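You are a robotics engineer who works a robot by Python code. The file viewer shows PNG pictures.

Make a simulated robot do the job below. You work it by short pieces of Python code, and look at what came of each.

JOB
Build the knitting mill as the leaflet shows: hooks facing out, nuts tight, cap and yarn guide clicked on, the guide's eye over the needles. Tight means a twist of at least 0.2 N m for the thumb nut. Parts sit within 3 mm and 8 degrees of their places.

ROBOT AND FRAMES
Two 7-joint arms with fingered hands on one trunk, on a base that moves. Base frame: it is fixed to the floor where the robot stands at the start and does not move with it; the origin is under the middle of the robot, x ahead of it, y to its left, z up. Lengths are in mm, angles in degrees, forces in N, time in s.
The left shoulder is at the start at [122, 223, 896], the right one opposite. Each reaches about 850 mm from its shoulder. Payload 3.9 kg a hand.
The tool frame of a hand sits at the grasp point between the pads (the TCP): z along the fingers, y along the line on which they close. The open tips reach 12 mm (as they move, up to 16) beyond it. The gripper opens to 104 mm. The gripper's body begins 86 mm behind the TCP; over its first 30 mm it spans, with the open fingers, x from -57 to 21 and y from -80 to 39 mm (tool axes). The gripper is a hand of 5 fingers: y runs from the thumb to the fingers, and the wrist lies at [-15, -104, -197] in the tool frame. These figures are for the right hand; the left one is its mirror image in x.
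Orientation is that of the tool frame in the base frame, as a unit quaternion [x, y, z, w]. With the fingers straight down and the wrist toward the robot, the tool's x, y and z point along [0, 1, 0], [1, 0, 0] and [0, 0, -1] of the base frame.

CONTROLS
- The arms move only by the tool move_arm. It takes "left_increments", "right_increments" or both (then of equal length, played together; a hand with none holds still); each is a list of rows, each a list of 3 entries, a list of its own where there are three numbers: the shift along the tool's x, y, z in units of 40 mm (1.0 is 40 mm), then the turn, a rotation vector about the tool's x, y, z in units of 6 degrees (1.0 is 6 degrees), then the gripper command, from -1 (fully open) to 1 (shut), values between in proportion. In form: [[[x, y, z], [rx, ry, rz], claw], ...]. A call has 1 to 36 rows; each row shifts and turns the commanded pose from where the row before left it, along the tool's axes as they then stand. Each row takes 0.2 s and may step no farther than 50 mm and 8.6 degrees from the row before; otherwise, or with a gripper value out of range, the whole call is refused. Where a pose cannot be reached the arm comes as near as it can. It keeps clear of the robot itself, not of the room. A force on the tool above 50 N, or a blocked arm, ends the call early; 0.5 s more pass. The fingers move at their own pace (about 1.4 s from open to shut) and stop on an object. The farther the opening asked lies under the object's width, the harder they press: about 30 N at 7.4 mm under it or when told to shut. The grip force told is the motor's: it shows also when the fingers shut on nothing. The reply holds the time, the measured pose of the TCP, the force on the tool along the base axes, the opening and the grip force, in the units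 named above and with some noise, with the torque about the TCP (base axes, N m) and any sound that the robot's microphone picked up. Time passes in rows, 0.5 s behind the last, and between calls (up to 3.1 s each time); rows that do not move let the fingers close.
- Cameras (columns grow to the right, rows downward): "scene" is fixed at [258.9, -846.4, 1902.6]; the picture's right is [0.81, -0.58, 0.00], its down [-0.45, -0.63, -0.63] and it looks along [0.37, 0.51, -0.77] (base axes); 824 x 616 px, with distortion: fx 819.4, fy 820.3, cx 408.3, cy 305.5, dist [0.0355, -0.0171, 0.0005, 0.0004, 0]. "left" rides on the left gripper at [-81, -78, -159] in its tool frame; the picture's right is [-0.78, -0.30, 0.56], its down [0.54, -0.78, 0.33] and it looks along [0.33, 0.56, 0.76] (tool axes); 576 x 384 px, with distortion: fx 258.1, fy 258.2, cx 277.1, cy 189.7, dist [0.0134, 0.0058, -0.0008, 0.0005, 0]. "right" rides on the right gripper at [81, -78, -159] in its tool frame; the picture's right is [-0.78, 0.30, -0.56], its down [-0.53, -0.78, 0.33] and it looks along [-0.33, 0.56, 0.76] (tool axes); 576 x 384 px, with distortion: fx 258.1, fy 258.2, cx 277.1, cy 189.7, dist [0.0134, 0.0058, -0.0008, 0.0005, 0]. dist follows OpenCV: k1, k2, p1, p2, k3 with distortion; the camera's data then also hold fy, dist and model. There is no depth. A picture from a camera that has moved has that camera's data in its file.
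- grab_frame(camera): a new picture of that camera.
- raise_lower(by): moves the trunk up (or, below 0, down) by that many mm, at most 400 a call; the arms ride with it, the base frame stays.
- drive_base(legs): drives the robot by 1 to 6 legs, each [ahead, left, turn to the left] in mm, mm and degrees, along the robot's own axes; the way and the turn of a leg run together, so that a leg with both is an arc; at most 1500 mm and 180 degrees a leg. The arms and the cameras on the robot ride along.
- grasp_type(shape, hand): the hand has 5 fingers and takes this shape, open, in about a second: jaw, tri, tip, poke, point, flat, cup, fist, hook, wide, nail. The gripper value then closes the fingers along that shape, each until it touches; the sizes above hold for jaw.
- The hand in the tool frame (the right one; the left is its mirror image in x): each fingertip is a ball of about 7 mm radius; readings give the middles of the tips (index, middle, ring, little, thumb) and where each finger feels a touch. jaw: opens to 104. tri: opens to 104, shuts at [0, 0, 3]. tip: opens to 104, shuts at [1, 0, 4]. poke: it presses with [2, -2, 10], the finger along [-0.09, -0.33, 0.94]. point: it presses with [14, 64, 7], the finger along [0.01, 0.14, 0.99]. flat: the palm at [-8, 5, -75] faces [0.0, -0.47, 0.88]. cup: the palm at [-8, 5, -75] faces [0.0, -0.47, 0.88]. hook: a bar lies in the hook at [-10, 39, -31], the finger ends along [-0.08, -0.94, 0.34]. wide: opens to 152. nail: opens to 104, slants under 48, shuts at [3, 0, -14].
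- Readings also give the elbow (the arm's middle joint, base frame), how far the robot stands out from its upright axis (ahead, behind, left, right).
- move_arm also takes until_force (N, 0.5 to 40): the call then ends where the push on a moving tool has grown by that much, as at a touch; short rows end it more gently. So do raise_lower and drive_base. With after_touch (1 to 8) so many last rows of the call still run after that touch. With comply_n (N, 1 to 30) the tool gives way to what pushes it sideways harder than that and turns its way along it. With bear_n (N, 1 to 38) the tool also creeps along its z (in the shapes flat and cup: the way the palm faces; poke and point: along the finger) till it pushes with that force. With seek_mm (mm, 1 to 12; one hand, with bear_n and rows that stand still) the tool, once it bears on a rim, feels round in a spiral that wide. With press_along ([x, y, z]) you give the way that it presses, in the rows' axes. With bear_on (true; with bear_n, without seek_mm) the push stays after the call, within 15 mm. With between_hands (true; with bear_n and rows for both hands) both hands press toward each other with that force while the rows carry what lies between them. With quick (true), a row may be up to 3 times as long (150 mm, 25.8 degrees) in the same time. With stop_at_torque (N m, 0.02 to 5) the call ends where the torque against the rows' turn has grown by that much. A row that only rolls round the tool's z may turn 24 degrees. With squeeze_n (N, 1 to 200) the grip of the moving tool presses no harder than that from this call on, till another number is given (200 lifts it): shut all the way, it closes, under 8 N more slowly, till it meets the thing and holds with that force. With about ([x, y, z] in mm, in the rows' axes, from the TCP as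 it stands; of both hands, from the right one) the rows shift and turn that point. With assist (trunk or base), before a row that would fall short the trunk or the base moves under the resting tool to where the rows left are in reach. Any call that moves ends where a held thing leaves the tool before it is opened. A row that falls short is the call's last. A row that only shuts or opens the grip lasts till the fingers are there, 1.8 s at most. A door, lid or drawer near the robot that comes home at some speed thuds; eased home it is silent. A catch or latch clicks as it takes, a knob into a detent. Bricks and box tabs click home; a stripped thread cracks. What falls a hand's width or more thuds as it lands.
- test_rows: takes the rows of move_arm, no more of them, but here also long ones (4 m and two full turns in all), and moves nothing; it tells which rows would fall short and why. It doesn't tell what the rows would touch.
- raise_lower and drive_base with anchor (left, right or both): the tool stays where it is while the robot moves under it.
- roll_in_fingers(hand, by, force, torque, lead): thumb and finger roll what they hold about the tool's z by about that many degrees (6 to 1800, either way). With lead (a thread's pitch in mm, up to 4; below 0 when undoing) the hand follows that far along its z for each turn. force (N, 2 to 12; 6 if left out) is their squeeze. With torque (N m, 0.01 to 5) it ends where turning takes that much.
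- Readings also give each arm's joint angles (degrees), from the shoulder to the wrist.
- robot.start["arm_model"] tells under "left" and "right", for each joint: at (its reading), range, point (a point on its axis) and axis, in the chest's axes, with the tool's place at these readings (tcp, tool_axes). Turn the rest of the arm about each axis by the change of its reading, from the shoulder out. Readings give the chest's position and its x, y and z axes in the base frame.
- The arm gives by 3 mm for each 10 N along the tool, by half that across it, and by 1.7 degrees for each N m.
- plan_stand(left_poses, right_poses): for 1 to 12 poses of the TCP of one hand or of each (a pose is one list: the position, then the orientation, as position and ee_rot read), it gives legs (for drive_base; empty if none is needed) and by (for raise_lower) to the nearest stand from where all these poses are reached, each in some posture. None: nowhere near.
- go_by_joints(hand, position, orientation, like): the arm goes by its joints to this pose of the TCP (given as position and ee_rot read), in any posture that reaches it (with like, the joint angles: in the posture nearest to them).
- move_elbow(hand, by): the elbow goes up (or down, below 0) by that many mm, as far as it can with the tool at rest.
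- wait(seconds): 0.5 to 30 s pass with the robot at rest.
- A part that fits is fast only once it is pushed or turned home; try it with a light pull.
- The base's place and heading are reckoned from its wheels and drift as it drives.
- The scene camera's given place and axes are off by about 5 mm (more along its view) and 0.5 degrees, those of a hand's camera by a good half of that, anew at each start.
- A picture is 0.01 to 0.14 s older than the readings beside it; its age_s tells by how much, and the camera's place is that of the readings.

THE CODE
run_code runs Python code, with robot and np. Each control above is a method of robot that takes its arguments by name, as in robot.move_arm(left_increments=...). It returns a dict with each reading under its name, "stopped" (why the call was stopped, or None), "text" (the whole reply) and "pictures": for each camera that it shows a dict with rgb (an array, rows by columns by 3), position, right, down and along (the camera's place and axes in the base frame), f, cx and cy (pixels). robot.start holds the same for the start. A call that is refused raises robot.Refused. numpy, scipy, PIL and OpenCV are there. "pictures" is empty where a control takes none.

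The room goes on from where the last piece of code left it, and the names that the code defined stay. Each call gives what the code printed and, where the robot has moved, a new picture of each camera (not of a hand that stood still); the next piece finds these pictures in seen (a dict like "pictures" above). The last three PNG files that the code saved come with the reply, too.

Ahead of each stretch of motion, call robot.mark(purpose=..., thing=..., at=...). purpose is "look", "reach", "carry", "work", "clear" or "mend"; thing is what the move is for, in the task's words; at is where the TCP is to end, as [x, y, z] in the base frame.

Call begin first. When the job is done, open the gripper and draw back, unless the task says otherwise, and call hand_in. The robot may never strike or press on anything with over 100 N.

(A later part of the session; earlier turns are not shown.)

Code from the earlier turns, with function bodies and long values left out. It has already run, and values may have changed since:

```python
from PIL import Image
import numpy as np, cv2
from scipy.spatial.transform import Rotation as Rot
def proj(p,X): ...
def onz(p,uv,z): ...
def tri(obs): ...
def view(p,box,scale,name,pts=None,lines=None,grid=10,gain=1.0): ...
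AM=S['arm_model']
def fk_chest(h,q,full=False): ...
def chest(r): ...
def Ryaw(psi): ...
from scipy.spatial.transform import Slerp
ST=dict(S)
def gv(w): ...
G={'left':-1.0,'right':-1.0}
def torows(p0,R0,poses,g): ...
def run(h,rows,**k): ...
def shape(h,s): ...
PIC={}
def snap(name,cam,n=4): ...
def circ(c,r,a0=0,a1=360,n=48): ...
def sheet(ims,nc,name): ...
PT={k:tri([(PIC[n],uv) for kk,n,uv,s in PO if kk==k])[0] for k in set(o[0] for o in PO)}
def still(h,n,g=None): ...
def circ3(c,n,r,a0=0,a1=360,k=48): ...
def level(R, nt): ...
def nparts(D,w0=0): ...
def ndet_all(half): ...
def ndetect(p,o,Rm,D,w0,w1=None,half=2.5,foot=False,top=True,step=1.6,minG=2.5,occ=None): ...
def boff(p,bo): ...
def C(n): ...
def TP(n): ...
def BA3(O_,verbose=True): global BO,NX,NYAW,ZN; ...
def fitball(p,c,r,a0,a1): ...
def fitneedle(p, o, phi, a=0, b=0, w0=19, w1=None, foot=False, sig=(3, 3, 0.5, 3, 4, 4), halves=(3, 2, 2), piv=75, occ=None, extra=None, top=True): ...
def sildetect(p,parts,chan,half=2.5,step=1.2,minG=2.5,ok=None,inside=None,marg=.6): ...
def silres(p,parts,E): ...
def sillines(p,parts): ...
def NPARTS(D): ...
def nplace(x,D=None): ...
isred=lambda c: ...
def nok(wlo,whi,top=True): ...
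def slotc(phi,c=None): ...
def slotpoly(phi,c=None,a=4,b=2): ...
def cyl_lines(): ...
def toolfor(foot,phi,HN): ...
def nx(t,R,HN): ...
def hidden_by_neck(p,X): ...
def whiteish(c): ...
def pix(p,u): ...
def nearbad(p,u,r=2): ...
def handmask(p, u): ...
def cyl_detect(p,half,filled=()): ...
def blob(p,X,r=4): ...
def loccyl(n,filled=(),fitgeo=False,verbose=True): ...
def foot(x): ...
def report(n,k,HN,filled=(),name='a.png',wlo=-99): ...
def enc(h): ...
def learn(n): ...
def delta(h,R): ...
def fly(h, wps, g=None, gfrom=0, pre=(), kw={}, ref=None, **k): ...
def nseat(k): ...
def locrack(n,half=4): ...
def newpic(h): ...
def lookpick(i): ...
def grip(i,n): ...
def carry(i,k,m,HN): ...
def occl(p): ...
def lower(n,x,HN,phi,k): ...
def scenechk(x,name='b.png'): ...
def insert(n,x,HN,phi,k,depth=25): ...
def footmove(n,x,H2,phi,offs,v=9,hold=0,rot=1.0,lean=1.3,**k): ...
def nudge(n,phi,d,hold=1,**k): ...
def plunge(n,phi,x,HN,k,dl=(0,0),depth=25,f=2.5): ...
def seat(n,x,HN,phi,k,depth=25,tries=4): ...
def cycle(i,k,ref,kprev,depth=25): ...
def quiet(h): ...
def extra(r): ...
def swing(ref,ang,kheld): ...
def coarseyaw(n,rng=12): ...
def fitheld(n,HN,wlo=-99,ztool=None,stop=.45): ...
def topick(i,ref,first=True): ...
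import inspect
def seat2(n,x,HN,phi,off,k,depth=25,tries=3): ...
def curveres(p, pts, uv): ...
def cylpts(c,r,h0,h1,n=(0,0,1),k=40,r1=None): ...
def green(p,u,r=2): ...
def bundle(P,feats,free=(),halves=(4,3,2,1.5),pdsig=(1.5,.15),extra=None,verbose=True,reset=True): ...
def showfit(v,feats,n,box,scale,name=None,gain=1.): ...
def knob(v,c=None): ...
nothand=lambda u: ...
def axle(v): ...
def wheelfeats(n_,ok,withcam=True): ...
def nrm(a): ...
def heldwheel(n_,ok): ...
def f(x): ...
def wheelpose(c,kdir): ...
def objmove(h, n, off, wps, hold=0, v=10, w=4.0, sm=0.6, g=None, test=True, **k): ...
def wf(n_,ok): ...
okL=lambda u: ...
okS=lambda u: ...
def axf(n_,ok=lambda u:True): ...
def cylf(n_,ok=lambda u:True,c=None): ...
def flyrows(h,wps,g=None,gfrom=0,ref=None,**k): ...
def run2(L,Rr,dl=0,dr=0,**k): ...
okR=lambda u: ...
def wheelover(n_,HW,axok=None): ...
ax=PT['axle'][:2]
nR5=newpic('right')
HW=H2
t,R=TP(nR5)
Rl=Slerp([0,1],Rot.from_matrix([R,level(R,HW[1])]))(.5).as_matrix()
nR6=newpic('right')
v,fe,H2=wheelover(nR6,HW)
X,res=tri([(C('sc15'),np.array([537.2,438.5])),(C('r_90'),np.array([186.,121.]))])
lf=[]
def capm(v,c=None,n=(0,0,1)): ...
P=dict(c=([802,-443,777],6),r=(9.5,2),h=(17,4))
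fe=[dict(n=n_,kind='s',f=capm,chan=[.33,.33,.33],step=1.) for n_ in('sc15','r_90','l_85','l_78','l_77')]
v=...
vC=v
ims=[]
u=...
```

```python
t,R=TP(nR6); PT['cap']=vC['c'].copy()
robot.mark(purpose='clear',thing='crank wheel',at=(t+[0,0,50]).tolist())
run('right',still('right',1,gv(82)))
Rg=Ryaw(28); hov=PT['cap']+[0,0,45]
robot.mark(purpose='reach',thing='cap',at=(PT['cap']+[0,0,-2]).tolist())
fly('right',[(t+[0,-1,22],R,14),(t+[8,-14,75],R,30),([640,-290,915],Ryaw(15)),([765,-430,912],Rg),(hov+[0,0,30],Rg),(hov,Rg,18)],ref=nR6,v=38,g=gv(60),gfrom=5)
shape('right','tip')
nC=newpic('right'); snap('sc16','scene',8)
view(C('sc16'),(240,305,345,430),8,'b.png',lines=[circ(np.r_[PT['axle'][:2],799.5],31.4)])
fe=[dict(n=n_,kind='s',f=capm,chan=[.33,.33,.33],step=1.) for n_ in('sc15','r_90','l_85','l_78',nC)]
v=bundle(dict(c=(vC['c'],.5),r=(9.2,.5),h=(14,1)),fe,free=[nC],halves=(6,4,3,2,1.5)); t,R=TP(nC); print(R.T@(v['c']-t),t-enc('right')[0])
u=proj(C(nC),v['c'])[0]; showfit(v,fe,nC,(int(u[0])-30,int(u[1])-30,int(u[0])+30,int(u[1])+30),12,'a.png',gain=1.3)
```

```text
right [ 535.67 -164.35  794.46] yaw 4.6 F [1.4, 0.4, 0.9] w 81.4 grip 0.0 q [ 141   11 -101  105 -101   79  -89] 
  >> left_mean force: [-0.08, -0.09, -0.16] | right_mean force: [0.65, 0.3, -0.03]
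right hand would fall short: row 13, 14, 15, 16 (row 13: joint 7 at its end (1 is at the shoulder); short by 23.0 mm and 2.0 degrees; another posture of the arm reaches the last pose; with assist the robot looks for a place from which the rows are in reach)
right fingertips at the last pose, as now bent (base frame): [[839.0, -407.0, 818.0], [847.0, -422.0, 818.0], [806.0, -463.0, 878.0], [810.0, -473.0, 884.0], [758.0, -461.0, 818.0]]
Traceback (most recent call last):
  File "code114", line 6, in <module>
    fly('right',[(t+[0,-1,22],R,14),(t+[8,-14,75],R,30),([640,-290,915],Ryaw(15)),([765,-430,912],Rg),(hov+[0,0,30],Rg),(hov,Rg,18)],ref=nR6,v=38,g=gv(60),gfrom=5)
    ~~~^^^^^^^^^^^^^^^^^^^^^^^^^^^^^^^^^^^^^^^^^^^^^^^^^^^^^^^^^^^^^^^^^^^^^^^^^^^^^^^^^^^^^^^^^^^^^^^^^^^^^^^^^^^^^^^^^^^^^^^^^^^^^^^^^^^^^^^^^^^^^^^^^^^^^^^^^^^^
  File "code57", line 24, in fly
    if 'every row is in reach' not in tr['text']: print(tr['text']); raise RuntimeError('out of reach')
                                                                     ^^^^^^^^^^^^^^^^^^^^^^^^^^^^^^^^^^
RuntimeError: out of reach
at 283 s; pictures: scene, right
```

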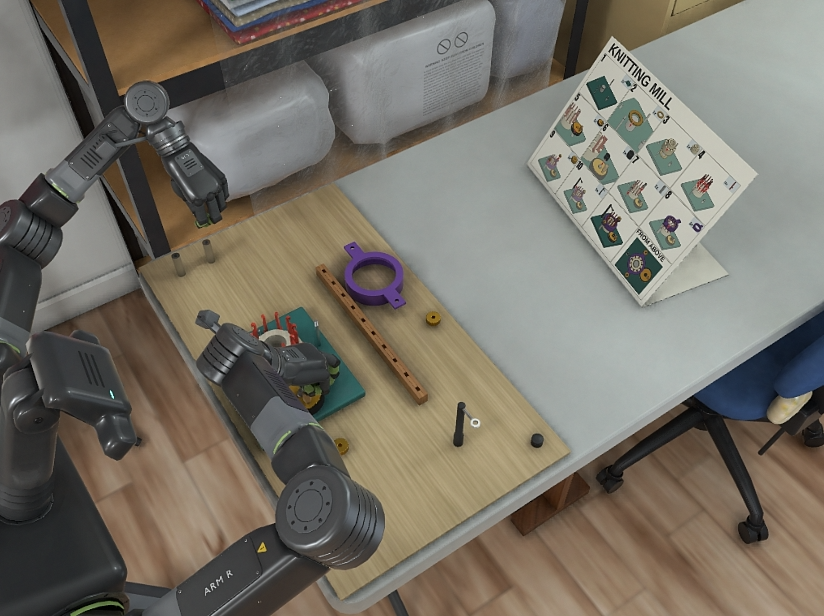

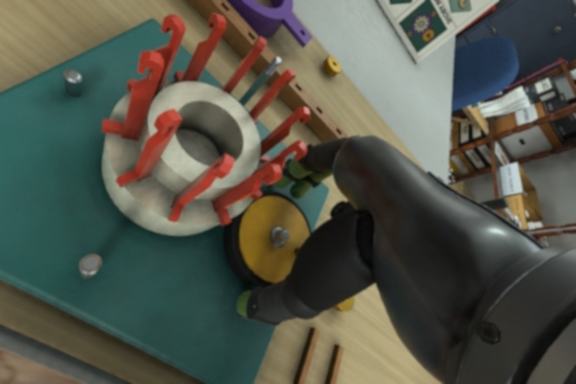

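```python
print(AM['right']['range'],AM['left']['range']); print(ST["right joints allow a turn about the tool's z of"], ST['right_joint angles'])
for ya in(20,12,5,0,-10):
    Rg=Ryaw(ya)
    rows=flyrows('right',[(t+[0,-1,22],R,14),(t+[8,-14,75],R,30),([640,-290,915],Ryaw((ya+4)/2)),([775,-435,912],Rg),(hov+[0,0,30],Rg),(hov,Rg,18),(PT['cap']-[0,0,3],Rg)],ref=nR6,v=38)
    print(ya,len(rows),robot.test_rows(right_increments=rows)['text'].split('\n')[0])
```

```text
[[-66.0, 170.0], [-23.0, 147.0], [-147.0, 147.0], [2.0, 144.0], [-164.0, 164.0], [-115.0, 115.0], [-172.0, 172.0]] [[-66.0, 170.0], [-23.0, 147.0], [-147.0, 147.0], [2.0, 144.0], [-164.0, 164.0], [-115.0, 115.0], [-172.0, 172.0]]
[90.0, -60.0] [140.6, 11.0, -100.6, 105.0, -101.3, 79.1, -89.0]
20 19 right hand would fall short: row 14, 15 (row 14: joint 7 at its end (1 is at the shoulder); short by 30.0 mm and 1.0 degrees; another posture of the arm reaches the last pose; with assist the robot looks for a place from which the rows are in reach)
12 19 every row is in reach
5 19 every row is in reach
0 19 every row is in reach
-10 19 every row is in reach
at 287 s; pictures: scene
```

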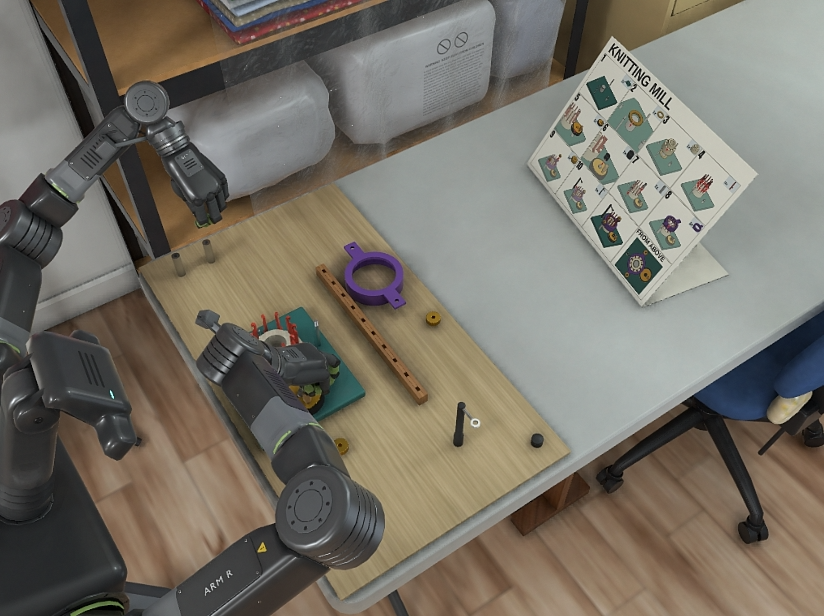

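```python
Rg=Ryaw(9)
robot.mark(purpose='reach',thing='cap',at=(PT['cap']+[0,0,-2]).tolist())
fly('right',[(t+[0,-1,22],R,14),(t+[8,-14,75],R,30),([640,-290,915],Ryaw(6)),([780,-435,912],Rg),(hov+[0,0,30],Rg),(hov,Rg,18)],ref=nR6,v=38)
shape('right','tip')
nC=newpic('right'); snap('sc16','scene',8)
view(C('sc16'),(240,305,345,430),8,'b.png',lines=[circ(np.r_[PT['axle'][:2],799.5],31.4)])
fe=[dict(n=n_,kind='s',f=capm,chan=[.33,.33,.33],step=1.) for n_ in('sc15','r_90','l_85','l_78',nC)]
v=bundle(dict(c=(vC['c'],.5),r=(9.2,.5),h=(14,1)),fe,free=[nC],halves=(6,4,3,2,1.5)); t,R=TP(nC); print(R.T@(v['c']-t),t-enc('right')[0])
u=proj(C(nC),v['c'])[0]; showfit(v,fe,nC,(int(u[0])-30,int(u[1])-30,int(u[0])+30,int(u[1])+30),12,'a.png',gain=1.3)
```

```text
right [ 800.06 -435.88  821.41] yaw 8.8 F [0.3, 0.3, -0.1] w 81.4 grip 0.1 q [ 127   27  -94   50  -92   63 -164] 
[[0.0, 58.4, 2.3], [-8.6, -4.4, -42.1], [-25.7, -6.7, -55.1], [-35.5, -8.1, -61.3], [0.2, -58.4, 1.0]]
   c [ 802.88 -441.97  775.01] +- [0.14 0.09 0.2 ]
   r 9.24 +- 0.07
   h 13.87 +- 0.26
   pd r_99 [ 4.7   0.1   0.76 -0.   -0.08  0.02]
   feats [('sc15', 's', 38, 0.16), ('r_90', 's', 40, 0.15), ('l_85', 's', 24, 0.06), ('l_78', 's', 23, 0.07), ('r_99', 's', 44, 0.04)]
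[ 0.39 -0.71 49.48] [ 2.09 -4.03  2.23]
at 297 s; pictures: scene, right, b.png, a.png
```

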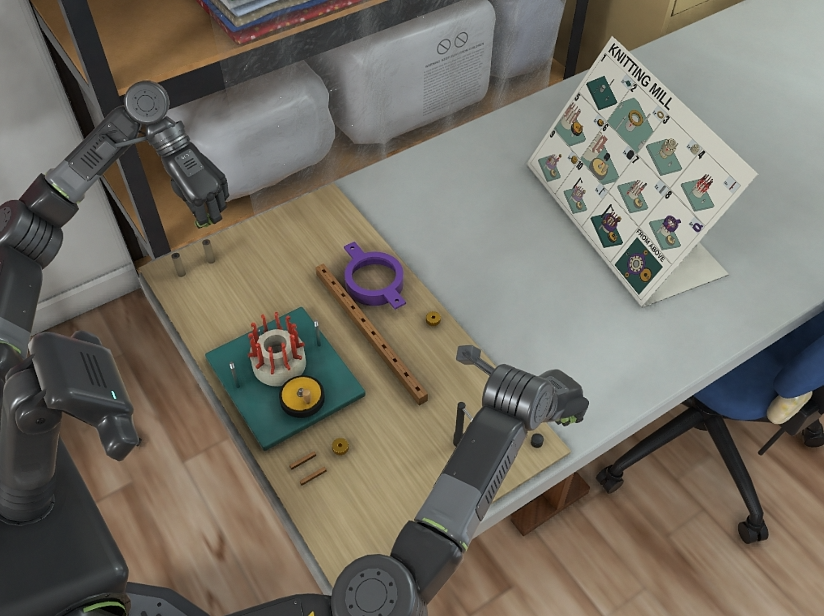

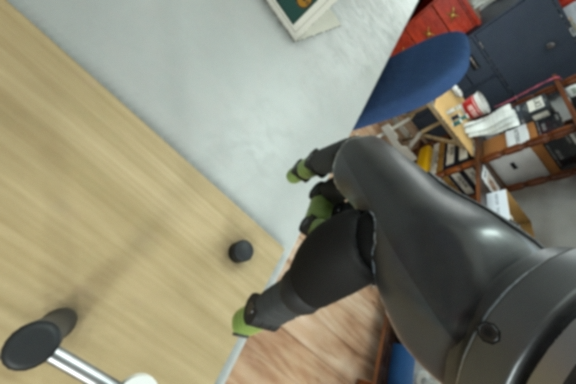

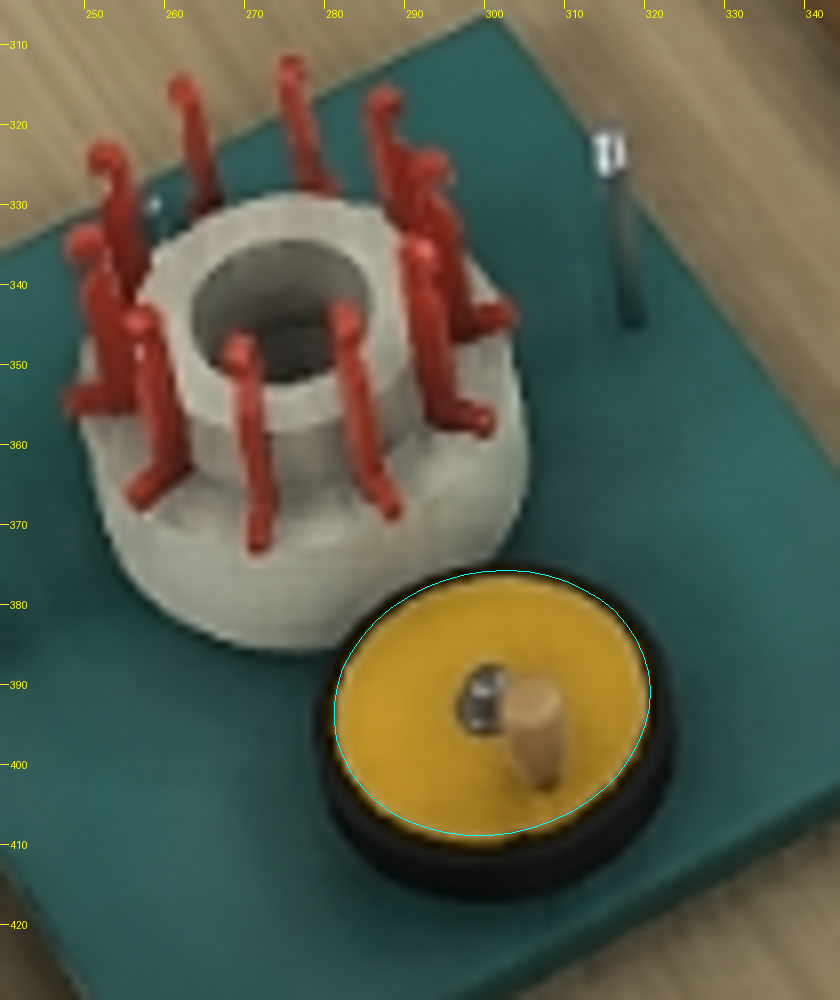

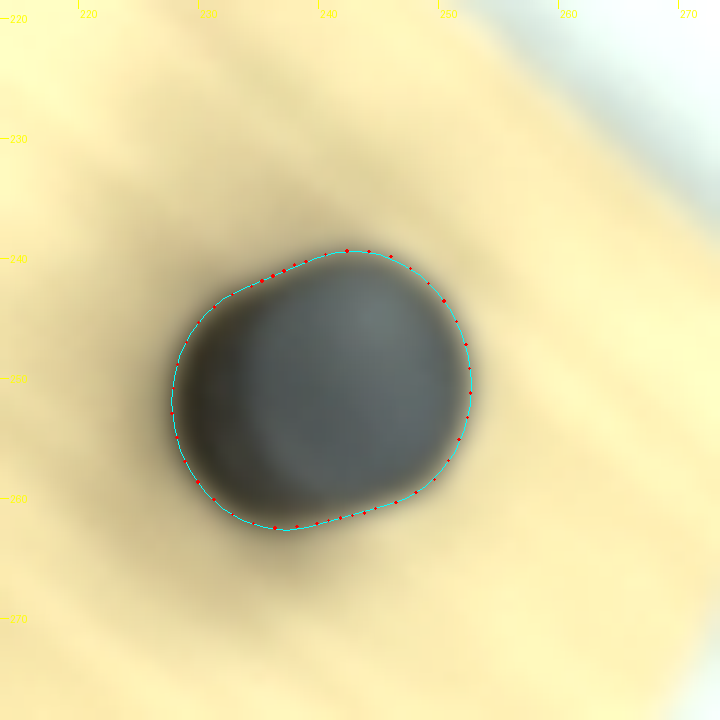

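```python
learn(nC); PT['cap']=v['c'].copy(); tg=PT['cap']-R@np.array([.3,-.3,-2.0])
objmove('right',nC,[0,0,0],[(tg+[0,0,16],R,12),(tg,R,6)],g=gv(32),until_force=3)
nC2=newpic('right'); print(ST['right_fingertips'])
fe=[dict(n=nC2,kind='s',f=capm,chan=[.33,.33,.33],step=1.)]
v=bundle(dict(c=(PT['cap'],.1),r=(9.24,.05),h=(13.9,.1)),fe,free=[nC2],halves=(6,4,3,2,1.5)); t,R=TP(nC2); print(R.T@(v['c']-t),t-enc('right')[0])
showfit(v,fe,nC2,(235,195,315,275),10,'a.png',gain=1.3)
```

```text
right [ 800.46 -437.55  770.45] yaw 8.9 F [-0.6, 0.6, 1.1] w 33.4 grip 0.2 q [ 123   29  -97   54  -94   58 -161] 
  >> right_touch: [-, -, -, -, [3.7, -27.2, 11.7]]
[[-0.5, 22.6, 4.5], [-9.4, -4.2, -46.1], [-25.7, -6.7, -55.1], [-35.7, -9.0, -61.4], [-0.1, -24.4, 2.8]]
   c [ 802.88 -441.96  775.  ] +- [0.1 0.1 0.1]
   r 9.23 +- 0.04
   h 13.91 +- 0.1
   pd r_100 [ 4.32 -1.1  -0.21 -0.01 -0.06  0.02]
   feats [('r_100', 's', 42, 0.07)]
[-0.82 -0.93 -1.58] [ 3.38 -3.71  2.74]
at 303 s; pictures: scene, right, a.png
```

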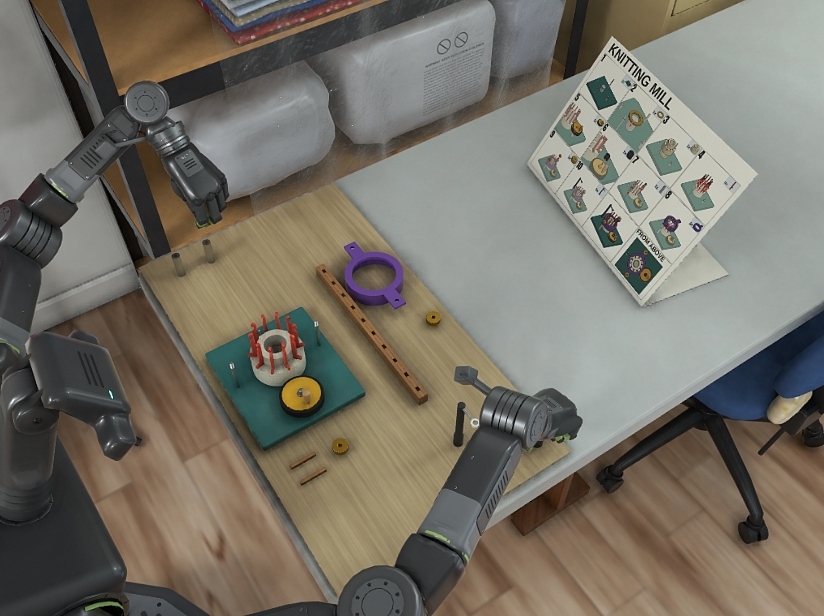

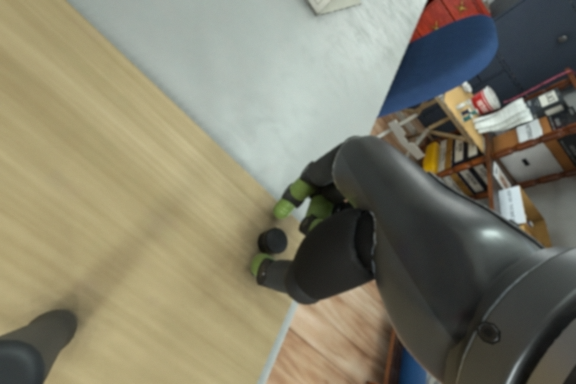

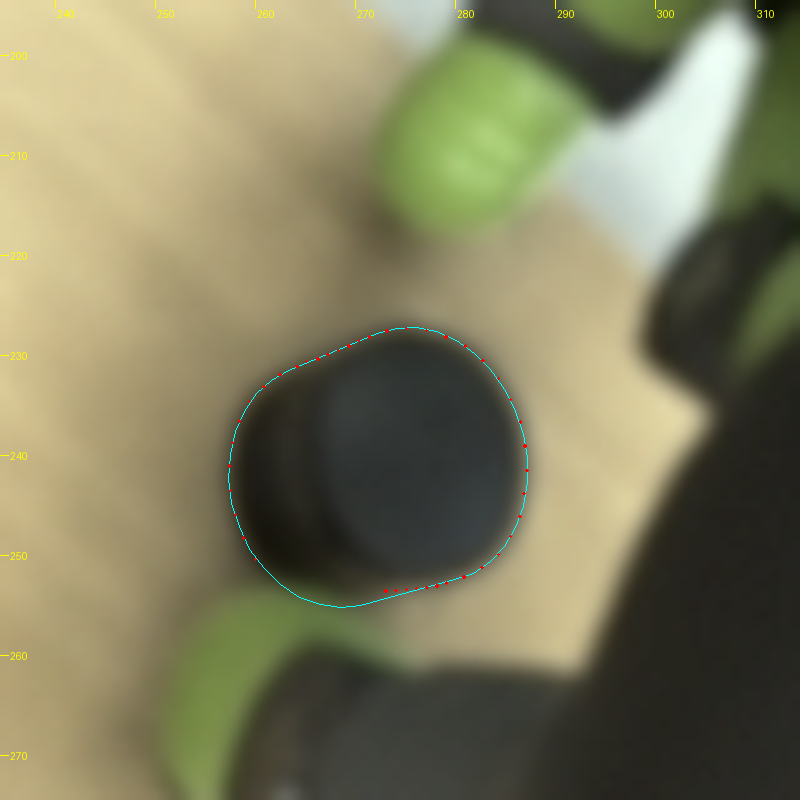

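```python
robot.mark(purpose='reach',thing='cap',at=t.tolist())
run('right',[[[0,0,-.4/40],[0,0,0],G['right']]]+still('right',1,1.0),squeeze_n=14)
nC3=newpic('right'); print(ST['right_fingertips'])
view(C(nC3),(235,195,315,275),10,'a.png',gain=1.3,lines=sillines(C(nC3),capm(v)))
```

```text
right [ 800.62 -437.48  770.76] yaw 8.9 F [-1.0, 0.1, 1.7] w 0.0 grip 4.0 q [ 123   29  -97   54  -94   58 -161] stopped in row 2 (right hand): the held thing left the tool; the commanded pose is now the measured one
  >> right_touch: [[2.9, 4.5, 8.5], -, -, -, [2.5, -9.4, 10.7]] | heard: thud, thud, thud
[[1.3, 4.9, 4.0], [-9.4, -4.2, -46.1], [-25.0, -6.7, -55.8], [-36.5, -7.0, -61.3], [-0.1, -7.8, 3.0]]
at 307 s; pictures: scene, right, a.png
```

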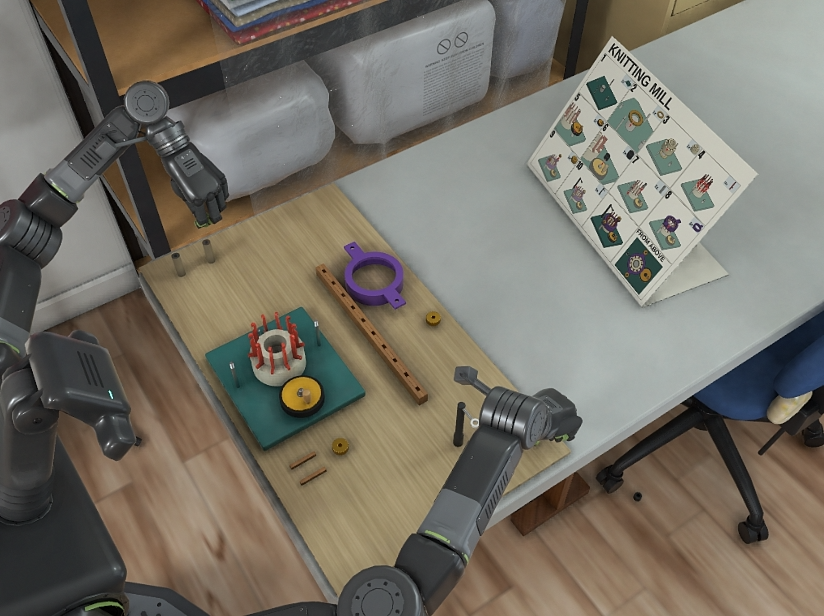

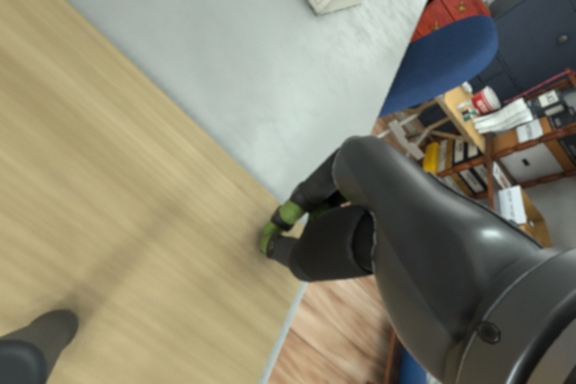

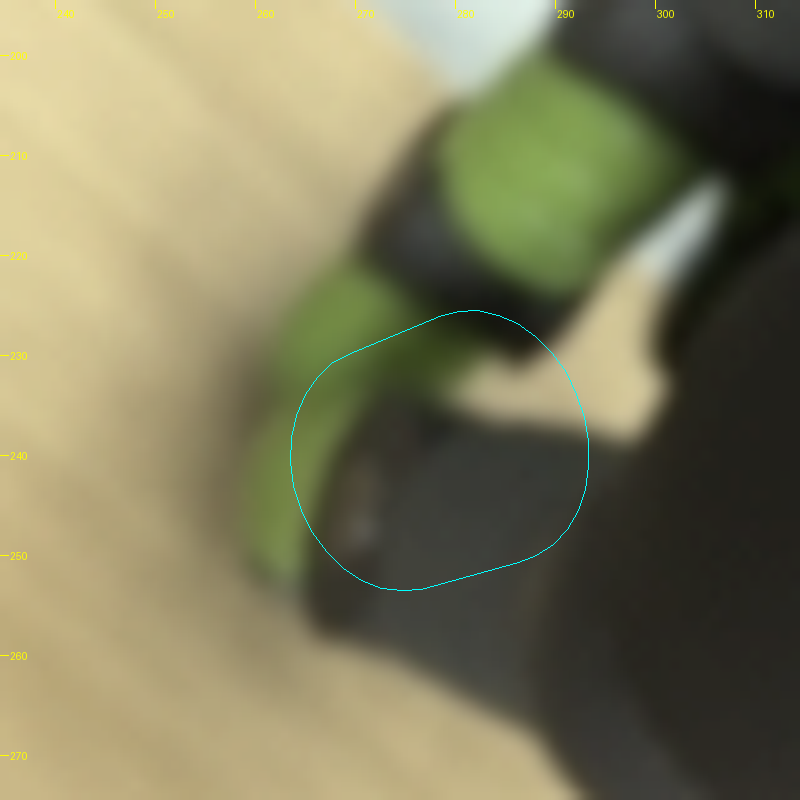

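```python
snap('sc17','scene',10); ps=C('sc17')
view(ps,(480,380,824,616),4,'a.png',grid=20,gain=1.2); view(ps,(622,482,652,512),24,'b.png',gain=1.4)
for nm,u,z in(('cap',(637.3,496.8),8),('caster1',(607,488),0),('caster2',(752,540),0),('leg',(522,535),0),('leg2',(588,485),0),('leg3',(512,517),0),('tabcorner',(345,612),755),('tabedge',(570,480),755),('tabedge2',(823,325),755)):
    print(nm,onz(ps,np.array(u,float),z))
print(ST['trunk travel left (down, up)'],ST['stands out'],ST['robot x, y, heading'],ST['chest position'],ST['chest axes'])
print(ST['text'])
```

```text
cap [1268.9  -434.95    8.  ]
caster1 [1228.52 -371.89   -0.  ]
caster2 [1415.86 -672.75    0.  ]
leg [ 971.74 -341.39    0.  ]
leg2 [1195.25 -338.01    0.  ]
leg3 [ 982.26 -291.81    0.  ]
tabcorner [ 414.77 -485.18  755.  ]
tabedge [ 804.16 -519.36  755.  ]
tabedge2 [1373.01 -555.93  755.  ]
[-54.0, 338.0] [845.0, 456.0, 585.0, 430.0] [-2.0, -217.1, 0.1] [86.5, -214.7, 915.2] [[0.9192, -0.0006, -0.3938], [0.0002, 1.0, -0.0012], [0.3938, 0.001, 0.9192]]
time: 305.8
left_position: [563.0, 205.8, 860.0]
left_ee_rot: [0.996, 0.087, -0.001, 0.002]
left_wrist_force: [-0.9, 0.7, -0.1]
left_wrist_torque: [0.01, 0.01, 0.01]
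left_gripper_width: 11.9
left_finger_force: 0.1
left_shape: tri
left_fingertips: [[-6.6, -2.1, -3.8], [9.7, -3.8, -6.9], [24.7, -6.9, -54.6], [35.7, -8.0, -62.3], [-0.1, 10.3, -7.3]]
left_joint angles: [116.7, 62.4, -62.9, 64.7, 116.1, -106.6, -65.5]
left_elbow: [287.1, 290.5, 918.7]
right_position: [800.1, -437.0, 770.7]
right_ee_rot: [0.65, 0.76, 0.002, 0.003]
right_wrist_force: [-1.0, 0.1, 1.7]
right_wrist_torque: [-0.02, 0.06, 0.0]
right_gripper_width: 0.0
right_finger_force: 4.0
right_shape: tip
right_fingertips: [[1.3, 4.9, 4.0], [-9.4, -4.2, -46.1], [-25.0, -6.7, -55.8], [-36.5, -7.0, -61.3], [-0.1, -7.8, 3.0]]
right_touch: [[2.9, 4.5, 8.5], -, -, -, [2.5, -9.4, 10.7]]
right_joint angles: [122.7, 28.7, -96.6, 53.9, -93.6, 57.6, -160.9]
right_elbow: [411.5, -576.0, 948.6]
right joints allow a turn about the tool's z of: [70.0, 0.0]
trunk travel left (down, up): [-54.0, 338.0]
robot x, y, heading: [-2.0, -217.1, 0.1]
stands out: [845.0, 456.0, 585.0, 430.0]
chest position: [86.5, -214.7, 915.2]
chest axes: [[0.9192, -0.0006, -0.3938], [0.0002, 1.0, -0.0012], [0.3938, 0.001, 0.9192]]
heard: thud, thud, thud
stopped in row 2 (right hand): the held thing left the tool; the commanded pose is now the measured one
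at 311 s; pictures: a.png, b.png
```

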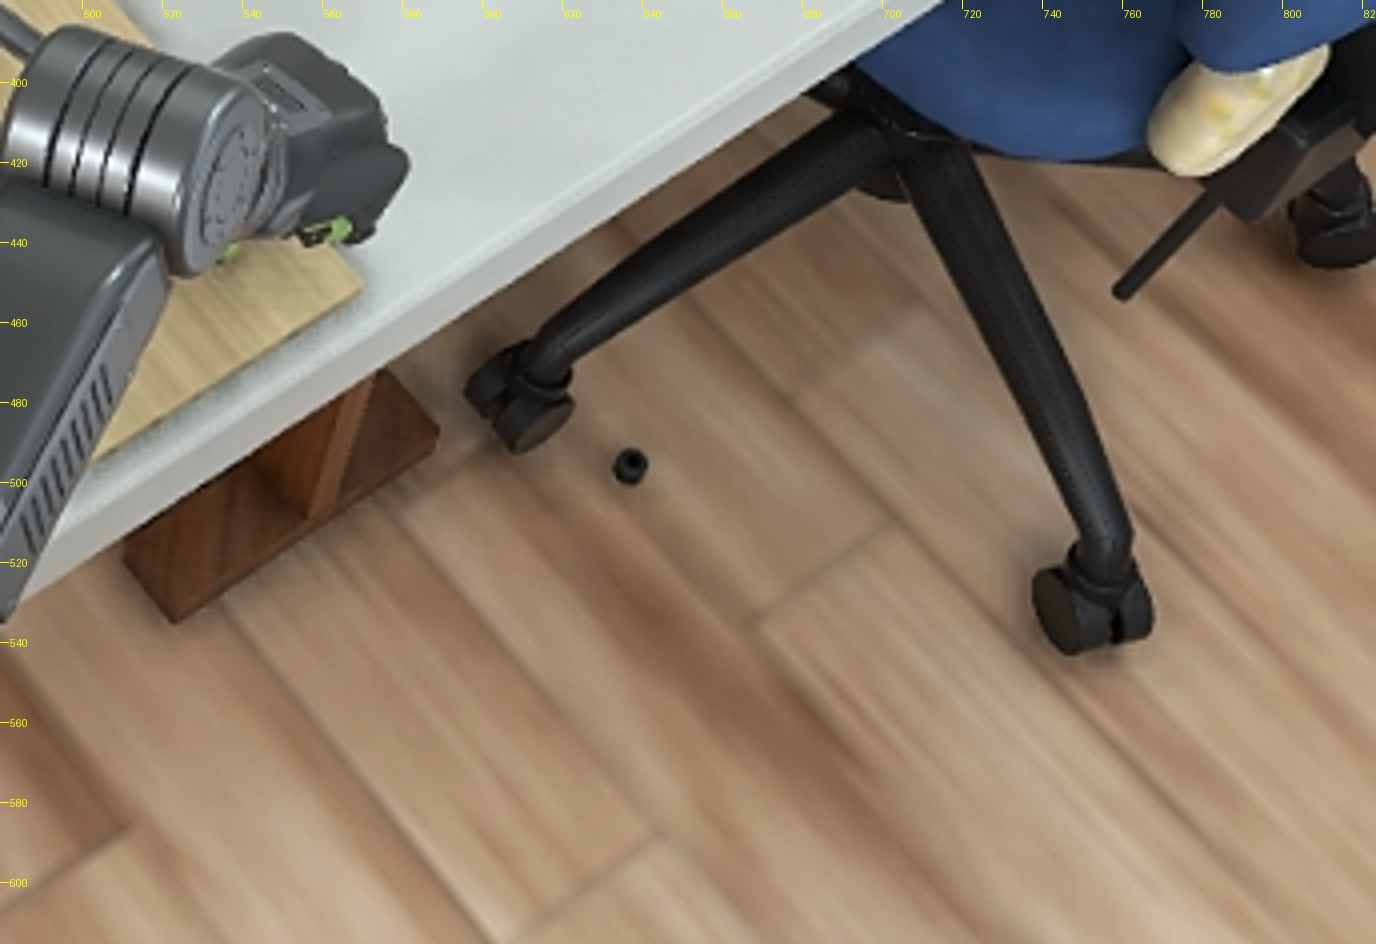

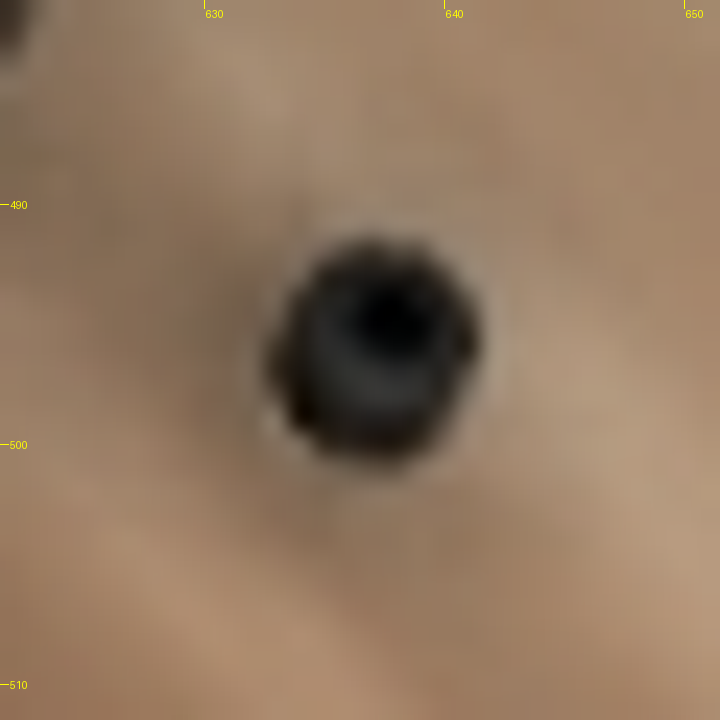

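```python
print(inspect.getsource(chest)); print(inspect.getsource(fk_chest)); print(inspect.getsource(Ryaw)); 
for k_,v_ in AM['left'].items(): print(k_,v_)
print(robot.start['text'])
capF=np.array([1268.9,-435,7.])
for h in('left','right'):
  for z in(12,40,80,150):
    for ya in(0,90):
        R_=Ryaw(ya); q=Rot.from_matrix(R_).as_quat().tolist()
        try:
            r=robot.plan_stand(**{h+'_poses':[[capF[0],capF[1],z]+q]}); print(h,z,ya,r['text'][:200].replace('\n',' | '))
        except Exception as e: print(h,z,ya,'ERR',e)
```

```text
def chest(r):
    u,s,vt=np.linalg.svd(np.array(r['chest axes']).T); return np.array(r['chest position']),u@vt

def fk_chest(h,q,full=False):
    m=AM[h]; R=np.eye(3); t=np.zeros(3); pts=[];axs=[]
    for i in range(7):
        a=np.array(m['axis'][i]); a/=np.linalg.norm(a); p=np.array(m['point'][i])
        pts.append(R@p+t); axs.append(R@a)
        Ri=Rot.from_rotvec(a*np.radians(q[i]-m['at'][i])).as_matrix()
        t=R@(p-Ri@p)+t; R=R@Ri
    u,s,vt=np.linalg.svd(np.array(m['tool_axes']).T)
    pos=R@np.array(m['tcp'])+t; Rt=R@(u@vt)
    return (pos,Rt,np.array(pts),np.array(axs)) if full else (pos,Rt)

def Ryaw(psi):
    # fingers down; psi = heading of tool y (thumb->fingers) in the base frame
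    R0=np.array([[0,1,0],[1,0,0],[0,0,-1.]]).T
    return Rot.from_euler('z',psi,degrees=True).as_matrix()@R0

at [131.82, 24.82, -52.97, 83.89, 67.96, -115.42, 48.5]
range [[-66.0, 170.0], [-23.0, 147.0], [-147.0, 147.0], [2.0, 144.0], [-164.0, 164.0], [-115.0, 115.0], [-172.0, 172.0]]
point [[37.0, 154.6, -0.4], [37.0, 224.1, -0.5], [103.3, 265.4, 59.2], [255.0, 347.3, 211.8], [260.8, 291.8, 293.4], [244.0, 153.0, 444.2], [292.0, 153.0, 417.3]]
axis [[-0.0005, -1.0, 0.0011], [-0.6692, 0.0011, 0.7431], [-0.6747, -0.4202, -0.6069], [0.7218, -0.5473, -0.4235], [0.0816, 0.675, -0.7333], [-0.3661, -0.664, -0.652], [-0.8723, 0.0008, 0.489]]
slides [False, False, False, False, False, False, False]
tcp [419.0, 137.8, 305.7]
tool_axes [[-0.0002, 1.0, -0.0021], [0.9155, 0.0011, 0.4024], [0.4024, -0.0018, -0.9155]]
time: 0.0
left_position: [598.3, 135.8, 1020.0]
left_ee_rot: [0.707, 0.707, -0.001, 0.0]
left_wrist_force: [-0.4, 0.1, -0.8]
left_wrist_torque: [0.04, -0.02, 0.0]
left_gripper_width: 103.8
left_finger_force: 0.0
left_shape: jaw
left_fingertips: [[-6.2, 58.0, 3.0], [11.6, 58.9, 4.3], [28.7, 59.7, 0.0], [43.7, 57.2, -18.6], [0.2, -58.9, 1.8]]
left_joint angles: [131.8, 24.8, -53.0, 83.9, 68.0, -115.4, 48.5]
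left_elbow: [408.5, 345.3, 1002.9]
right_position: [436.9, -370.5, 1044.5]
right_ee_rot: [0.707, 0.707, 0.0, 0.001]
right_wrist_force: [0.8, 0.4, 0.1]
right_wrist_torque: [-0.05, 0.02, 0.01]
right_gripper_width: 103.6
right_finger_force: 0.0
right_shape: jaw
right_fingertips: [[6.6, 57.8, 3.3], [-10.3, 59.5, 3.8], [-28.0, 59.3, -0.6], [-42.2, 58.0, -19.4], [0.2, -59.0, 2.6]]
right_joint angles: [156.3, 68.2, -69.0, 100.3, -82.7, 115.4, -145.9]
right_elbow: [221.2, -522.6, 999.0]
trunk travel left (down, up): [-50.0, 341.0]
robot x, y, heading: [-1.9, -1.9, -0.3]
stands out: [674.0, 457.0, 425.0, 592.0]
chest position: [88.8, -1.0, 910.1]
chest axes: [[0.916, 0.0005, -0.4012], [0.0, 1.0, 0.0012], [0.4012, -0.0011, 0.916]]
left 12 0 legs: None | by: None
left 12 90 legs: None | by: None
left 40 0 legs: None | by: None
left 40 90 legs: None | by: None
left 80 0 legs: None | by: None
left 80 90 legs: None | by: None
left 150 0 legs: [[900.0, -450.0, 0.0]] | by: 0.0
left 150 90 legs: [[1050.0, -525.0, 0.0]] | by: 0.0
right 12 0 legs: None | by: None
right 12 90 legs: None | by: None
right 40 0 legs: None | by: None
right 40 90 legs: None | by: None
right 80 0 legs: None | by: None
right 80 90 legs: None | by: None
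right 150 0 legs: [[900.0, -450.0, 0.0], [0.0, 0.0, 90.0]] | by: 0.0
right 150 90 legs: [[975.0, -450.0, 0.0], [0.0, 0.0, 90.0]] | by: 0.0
at 314 s; pictures: scene
```

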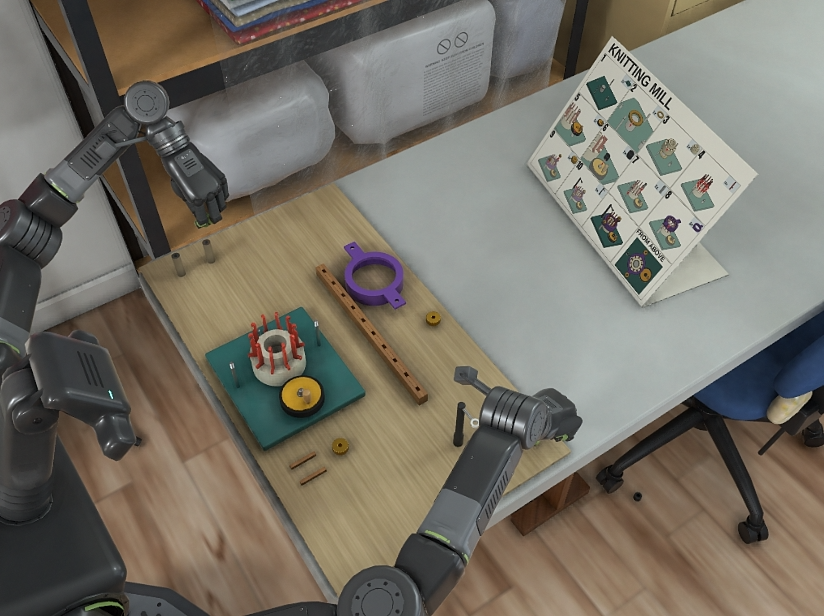

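```python
for h in('left','right'):
    q=np.array([90,0,0,2,0,0,0.]); p_,R_,pts,axs=fk_chest(h,q,True); print(h,np.linalg.norm(pts[5]-pts[1]),np.linalg.norm(p_-pts[1]),pts[[0,1,3,5]],p_)
    for q4 in(2,6,10,15,20): q[3]=q4; p_,R_,pts,axs=fk_chest(h,q,True); print('   q4',q4,np.linalg.norm(pts[5]-pts[1]))
rob=np.array(ST['robot x, y, heading'][:2])
def floorR(psi,tilt,side=0):
    # tool y heads psi; tilt>0 lowers the fingers' side; side: lean about the closing line
    return Ryaw(psi)@Rot.from_euler('x',tilt,degrees=True).as_matrix()@Rot.from_euler('y',side,degrees=True).as_matrix()
print(floorR(0,15)@[0,1,0])
import time as _t
t0_=_t.time()
for h,sg in(('left',1),('right',-1)):
  for z in(15,30,50):
    for dirn in(45,90):
        d=np.array([np.cos(np.radians(dirn)),sg*np.sin(np.radians(dirn))]); pos=np.r_[rob+[145,224*sg]+150*d,z]
        r=robot.plan_stand(**{h+'_poses':[pos.tolist()+Rot.from_matrix(floorR(dirn*sg,18)).as_quat().tolist()]}); print(h,z,dirn,r['text'].replace('\n',' | '),round(_t.time()-t0_,1))
```

```text
left 630.7484311770628 852.4461001398258 [[ 37.   154.6   -0.4 ]
 [ 36.99 224.1   -0.47]
 [364.61 223.93  20.57]
 [667.61 223.79  12.22]] [889.18 208.7  -14.62]
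   q4 2 630.7484311770628
   q4 6 631.3732822056369
   q4 10 631.2301249645266
   q4 15 629.9715232761546
   q4 20 627.5156586614453
right 630.588033392604 852.2614517742359 [[  36.8  -152.5    -0.1 ]
 [  36.8  -222.     -0.05]
 [ 364.3  -222.16   21.08]
 [ 667.26 -222.39   12.6 ]] [ 888.82 -207.57  -14.31]
   q4 2 630.588033392604
   q4 6 631.22048314015
   q4 10 631.0851040871125
   q4 15 629.836462977871
   q4 20 627.3908053494017
[ 0.97  0.   -0.26]
left 15 45 legs: None | by: None 5.8
left 15 90 legs: None | by: None 6.3
left 30 45 legs: None | by: None 6.9
left 30 90 legs: None | by: None 7.4
left 50 45 legs: None | by: None 8.0
left 50 90 legs: None | by: None 8.6
right 15 45 legs: None | by: None 9.3
right 15 90 legs: None | by: None 10.0
right 30 45 legs: None | by: None 10.7
right 30 90 legs: None | by: None 11.5
right 50 45 legs: None | by: None 12.2
right 50 90 legs: None | by: None 12.7
at 317 s; pictures: scene
```

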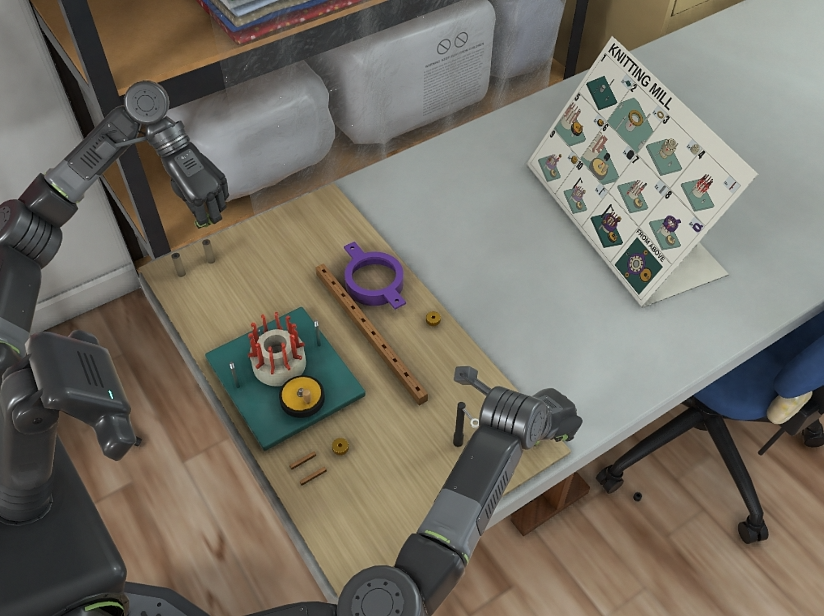

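```python
def testto(h,pos,R_,via=()):
    t0,R0=enc(h); rows=torows(t0,R0,list(via)+[(np.array(pos,float),R_)],G[h])
    return robot.test_rows(**{h+'_increments':rows})['text'].split('\n')[0]
for z in(140,110,90,70,50,30):
    for dirn,dist in((90,150),(45,150),(90,60)):
        d=np.array([np.cos(np.radians(dirn)),np.sin(np.radians(dirn))]); pos=np.r_[rob+[135,224]+dist*d,z]; R_=floorR(dirn,18)
        r=robot.plan_stand(left_poses=[pos.tolist()+Rot.from_matrix(R_).as_quat().tolist()]); print(z,dirn,dist,r['text'].replace('\n',' | '))
    print('   ',testto('left',np.r_[rob+[135,224+150],z],floorR(90,18)))
```

```text
140 90 150 legs: [[0.0, 75.0, 0.0]] | by: 0.0
140 45 150 legs: [[75.0, 75.0, 0.0]] | by: 0.0
140 90 60 legs: [] | by: 0.0
    every row is in reach
110 90 150 legs: [[0.0, 75.0, 0.0]] | by: 0.0
110 45 150 legs: [] | by: 0.0
110 90 60 legs: [[-75.0, 0.0, 0.0]] | by: 0.0
    every row is in reach
90 90 150 legs: [[0.0, 75.0, 0.0]] | by: 0.0
90 45 150 legs: [[0.0, 75.0, 0.0]] | by: 0.0
90 90 60 legs: [[-75.0, 0.0, 0.0]] | by: 0.0
    every row is in reach
70 90 150 legs: None | by: None
70 45 150 legs: None | by: None
70 90 60 legs: None | by: None
    every row is in reach
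50 90 150 legs: None | by: None
50 45 150 legs: None | by: None
50 90 60 legs: None | by: None
    left hand would fall short: row 1 (row 1: joint 7 at its end (1 is at the shoulder); short by 10.0 mm and 2.0 degrees; the last pose is in reach with the trunk moved by -50.0 mm; with assist the robot looks for a place from which the rows are in reach)
30 90 150 legs: None | by: None
30 45 150 legs: None | by: None
30 90 60 legs: None | by: None
    left hand would fall short: row 1 (row 1: joint 7 at its end (1 is at the shoulder); short by 34.0 mm and 6.0 degrees; the last pose is in reach with the trunk moved by -50.0 mm; with assist the robot looks for a place from which the rows are in reach)
at 322 s; pictures: scene
```

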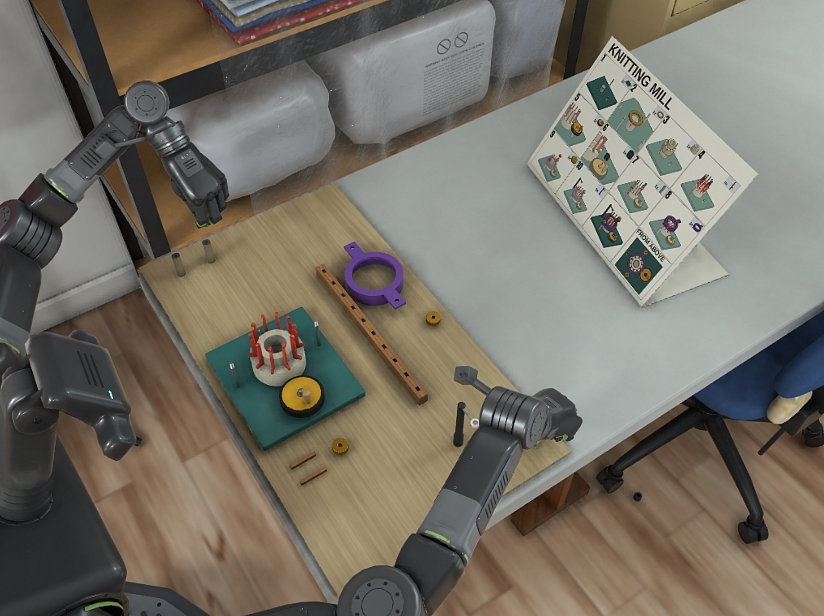

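```python
ps=C('sc17')
def grid_lines(x0,x1,y0,y1,z,s=100):
    return [np.c_[np.full(20,x),np.linspace(y0,y1,20),np.full(20,z)] for x in np.arange(x0,x1+1,s)]+[np.c_[np.linspace(x0,x1,20),np.full(20,y),np.full(20,z)] for y in np.arange(y0,y1+1,s)]
view(ps,(0,330,330,616),4,'a.png',grid=20,gain=1.6)
ims=[Image.fromarray(PIC[n_]['rgb']).resize((720,480),Image.BICUBIC) for n_ in('l_91','l_77','l_93','r_90','r_99','l_85')]
sheet(ims,2,'b.png')
view(C('sc0'),(0,300,412,616),3,'c.png',grid=20,gain=1.6)
```

```text
at 322 s; pictures: a.png, b.png, c.png
```

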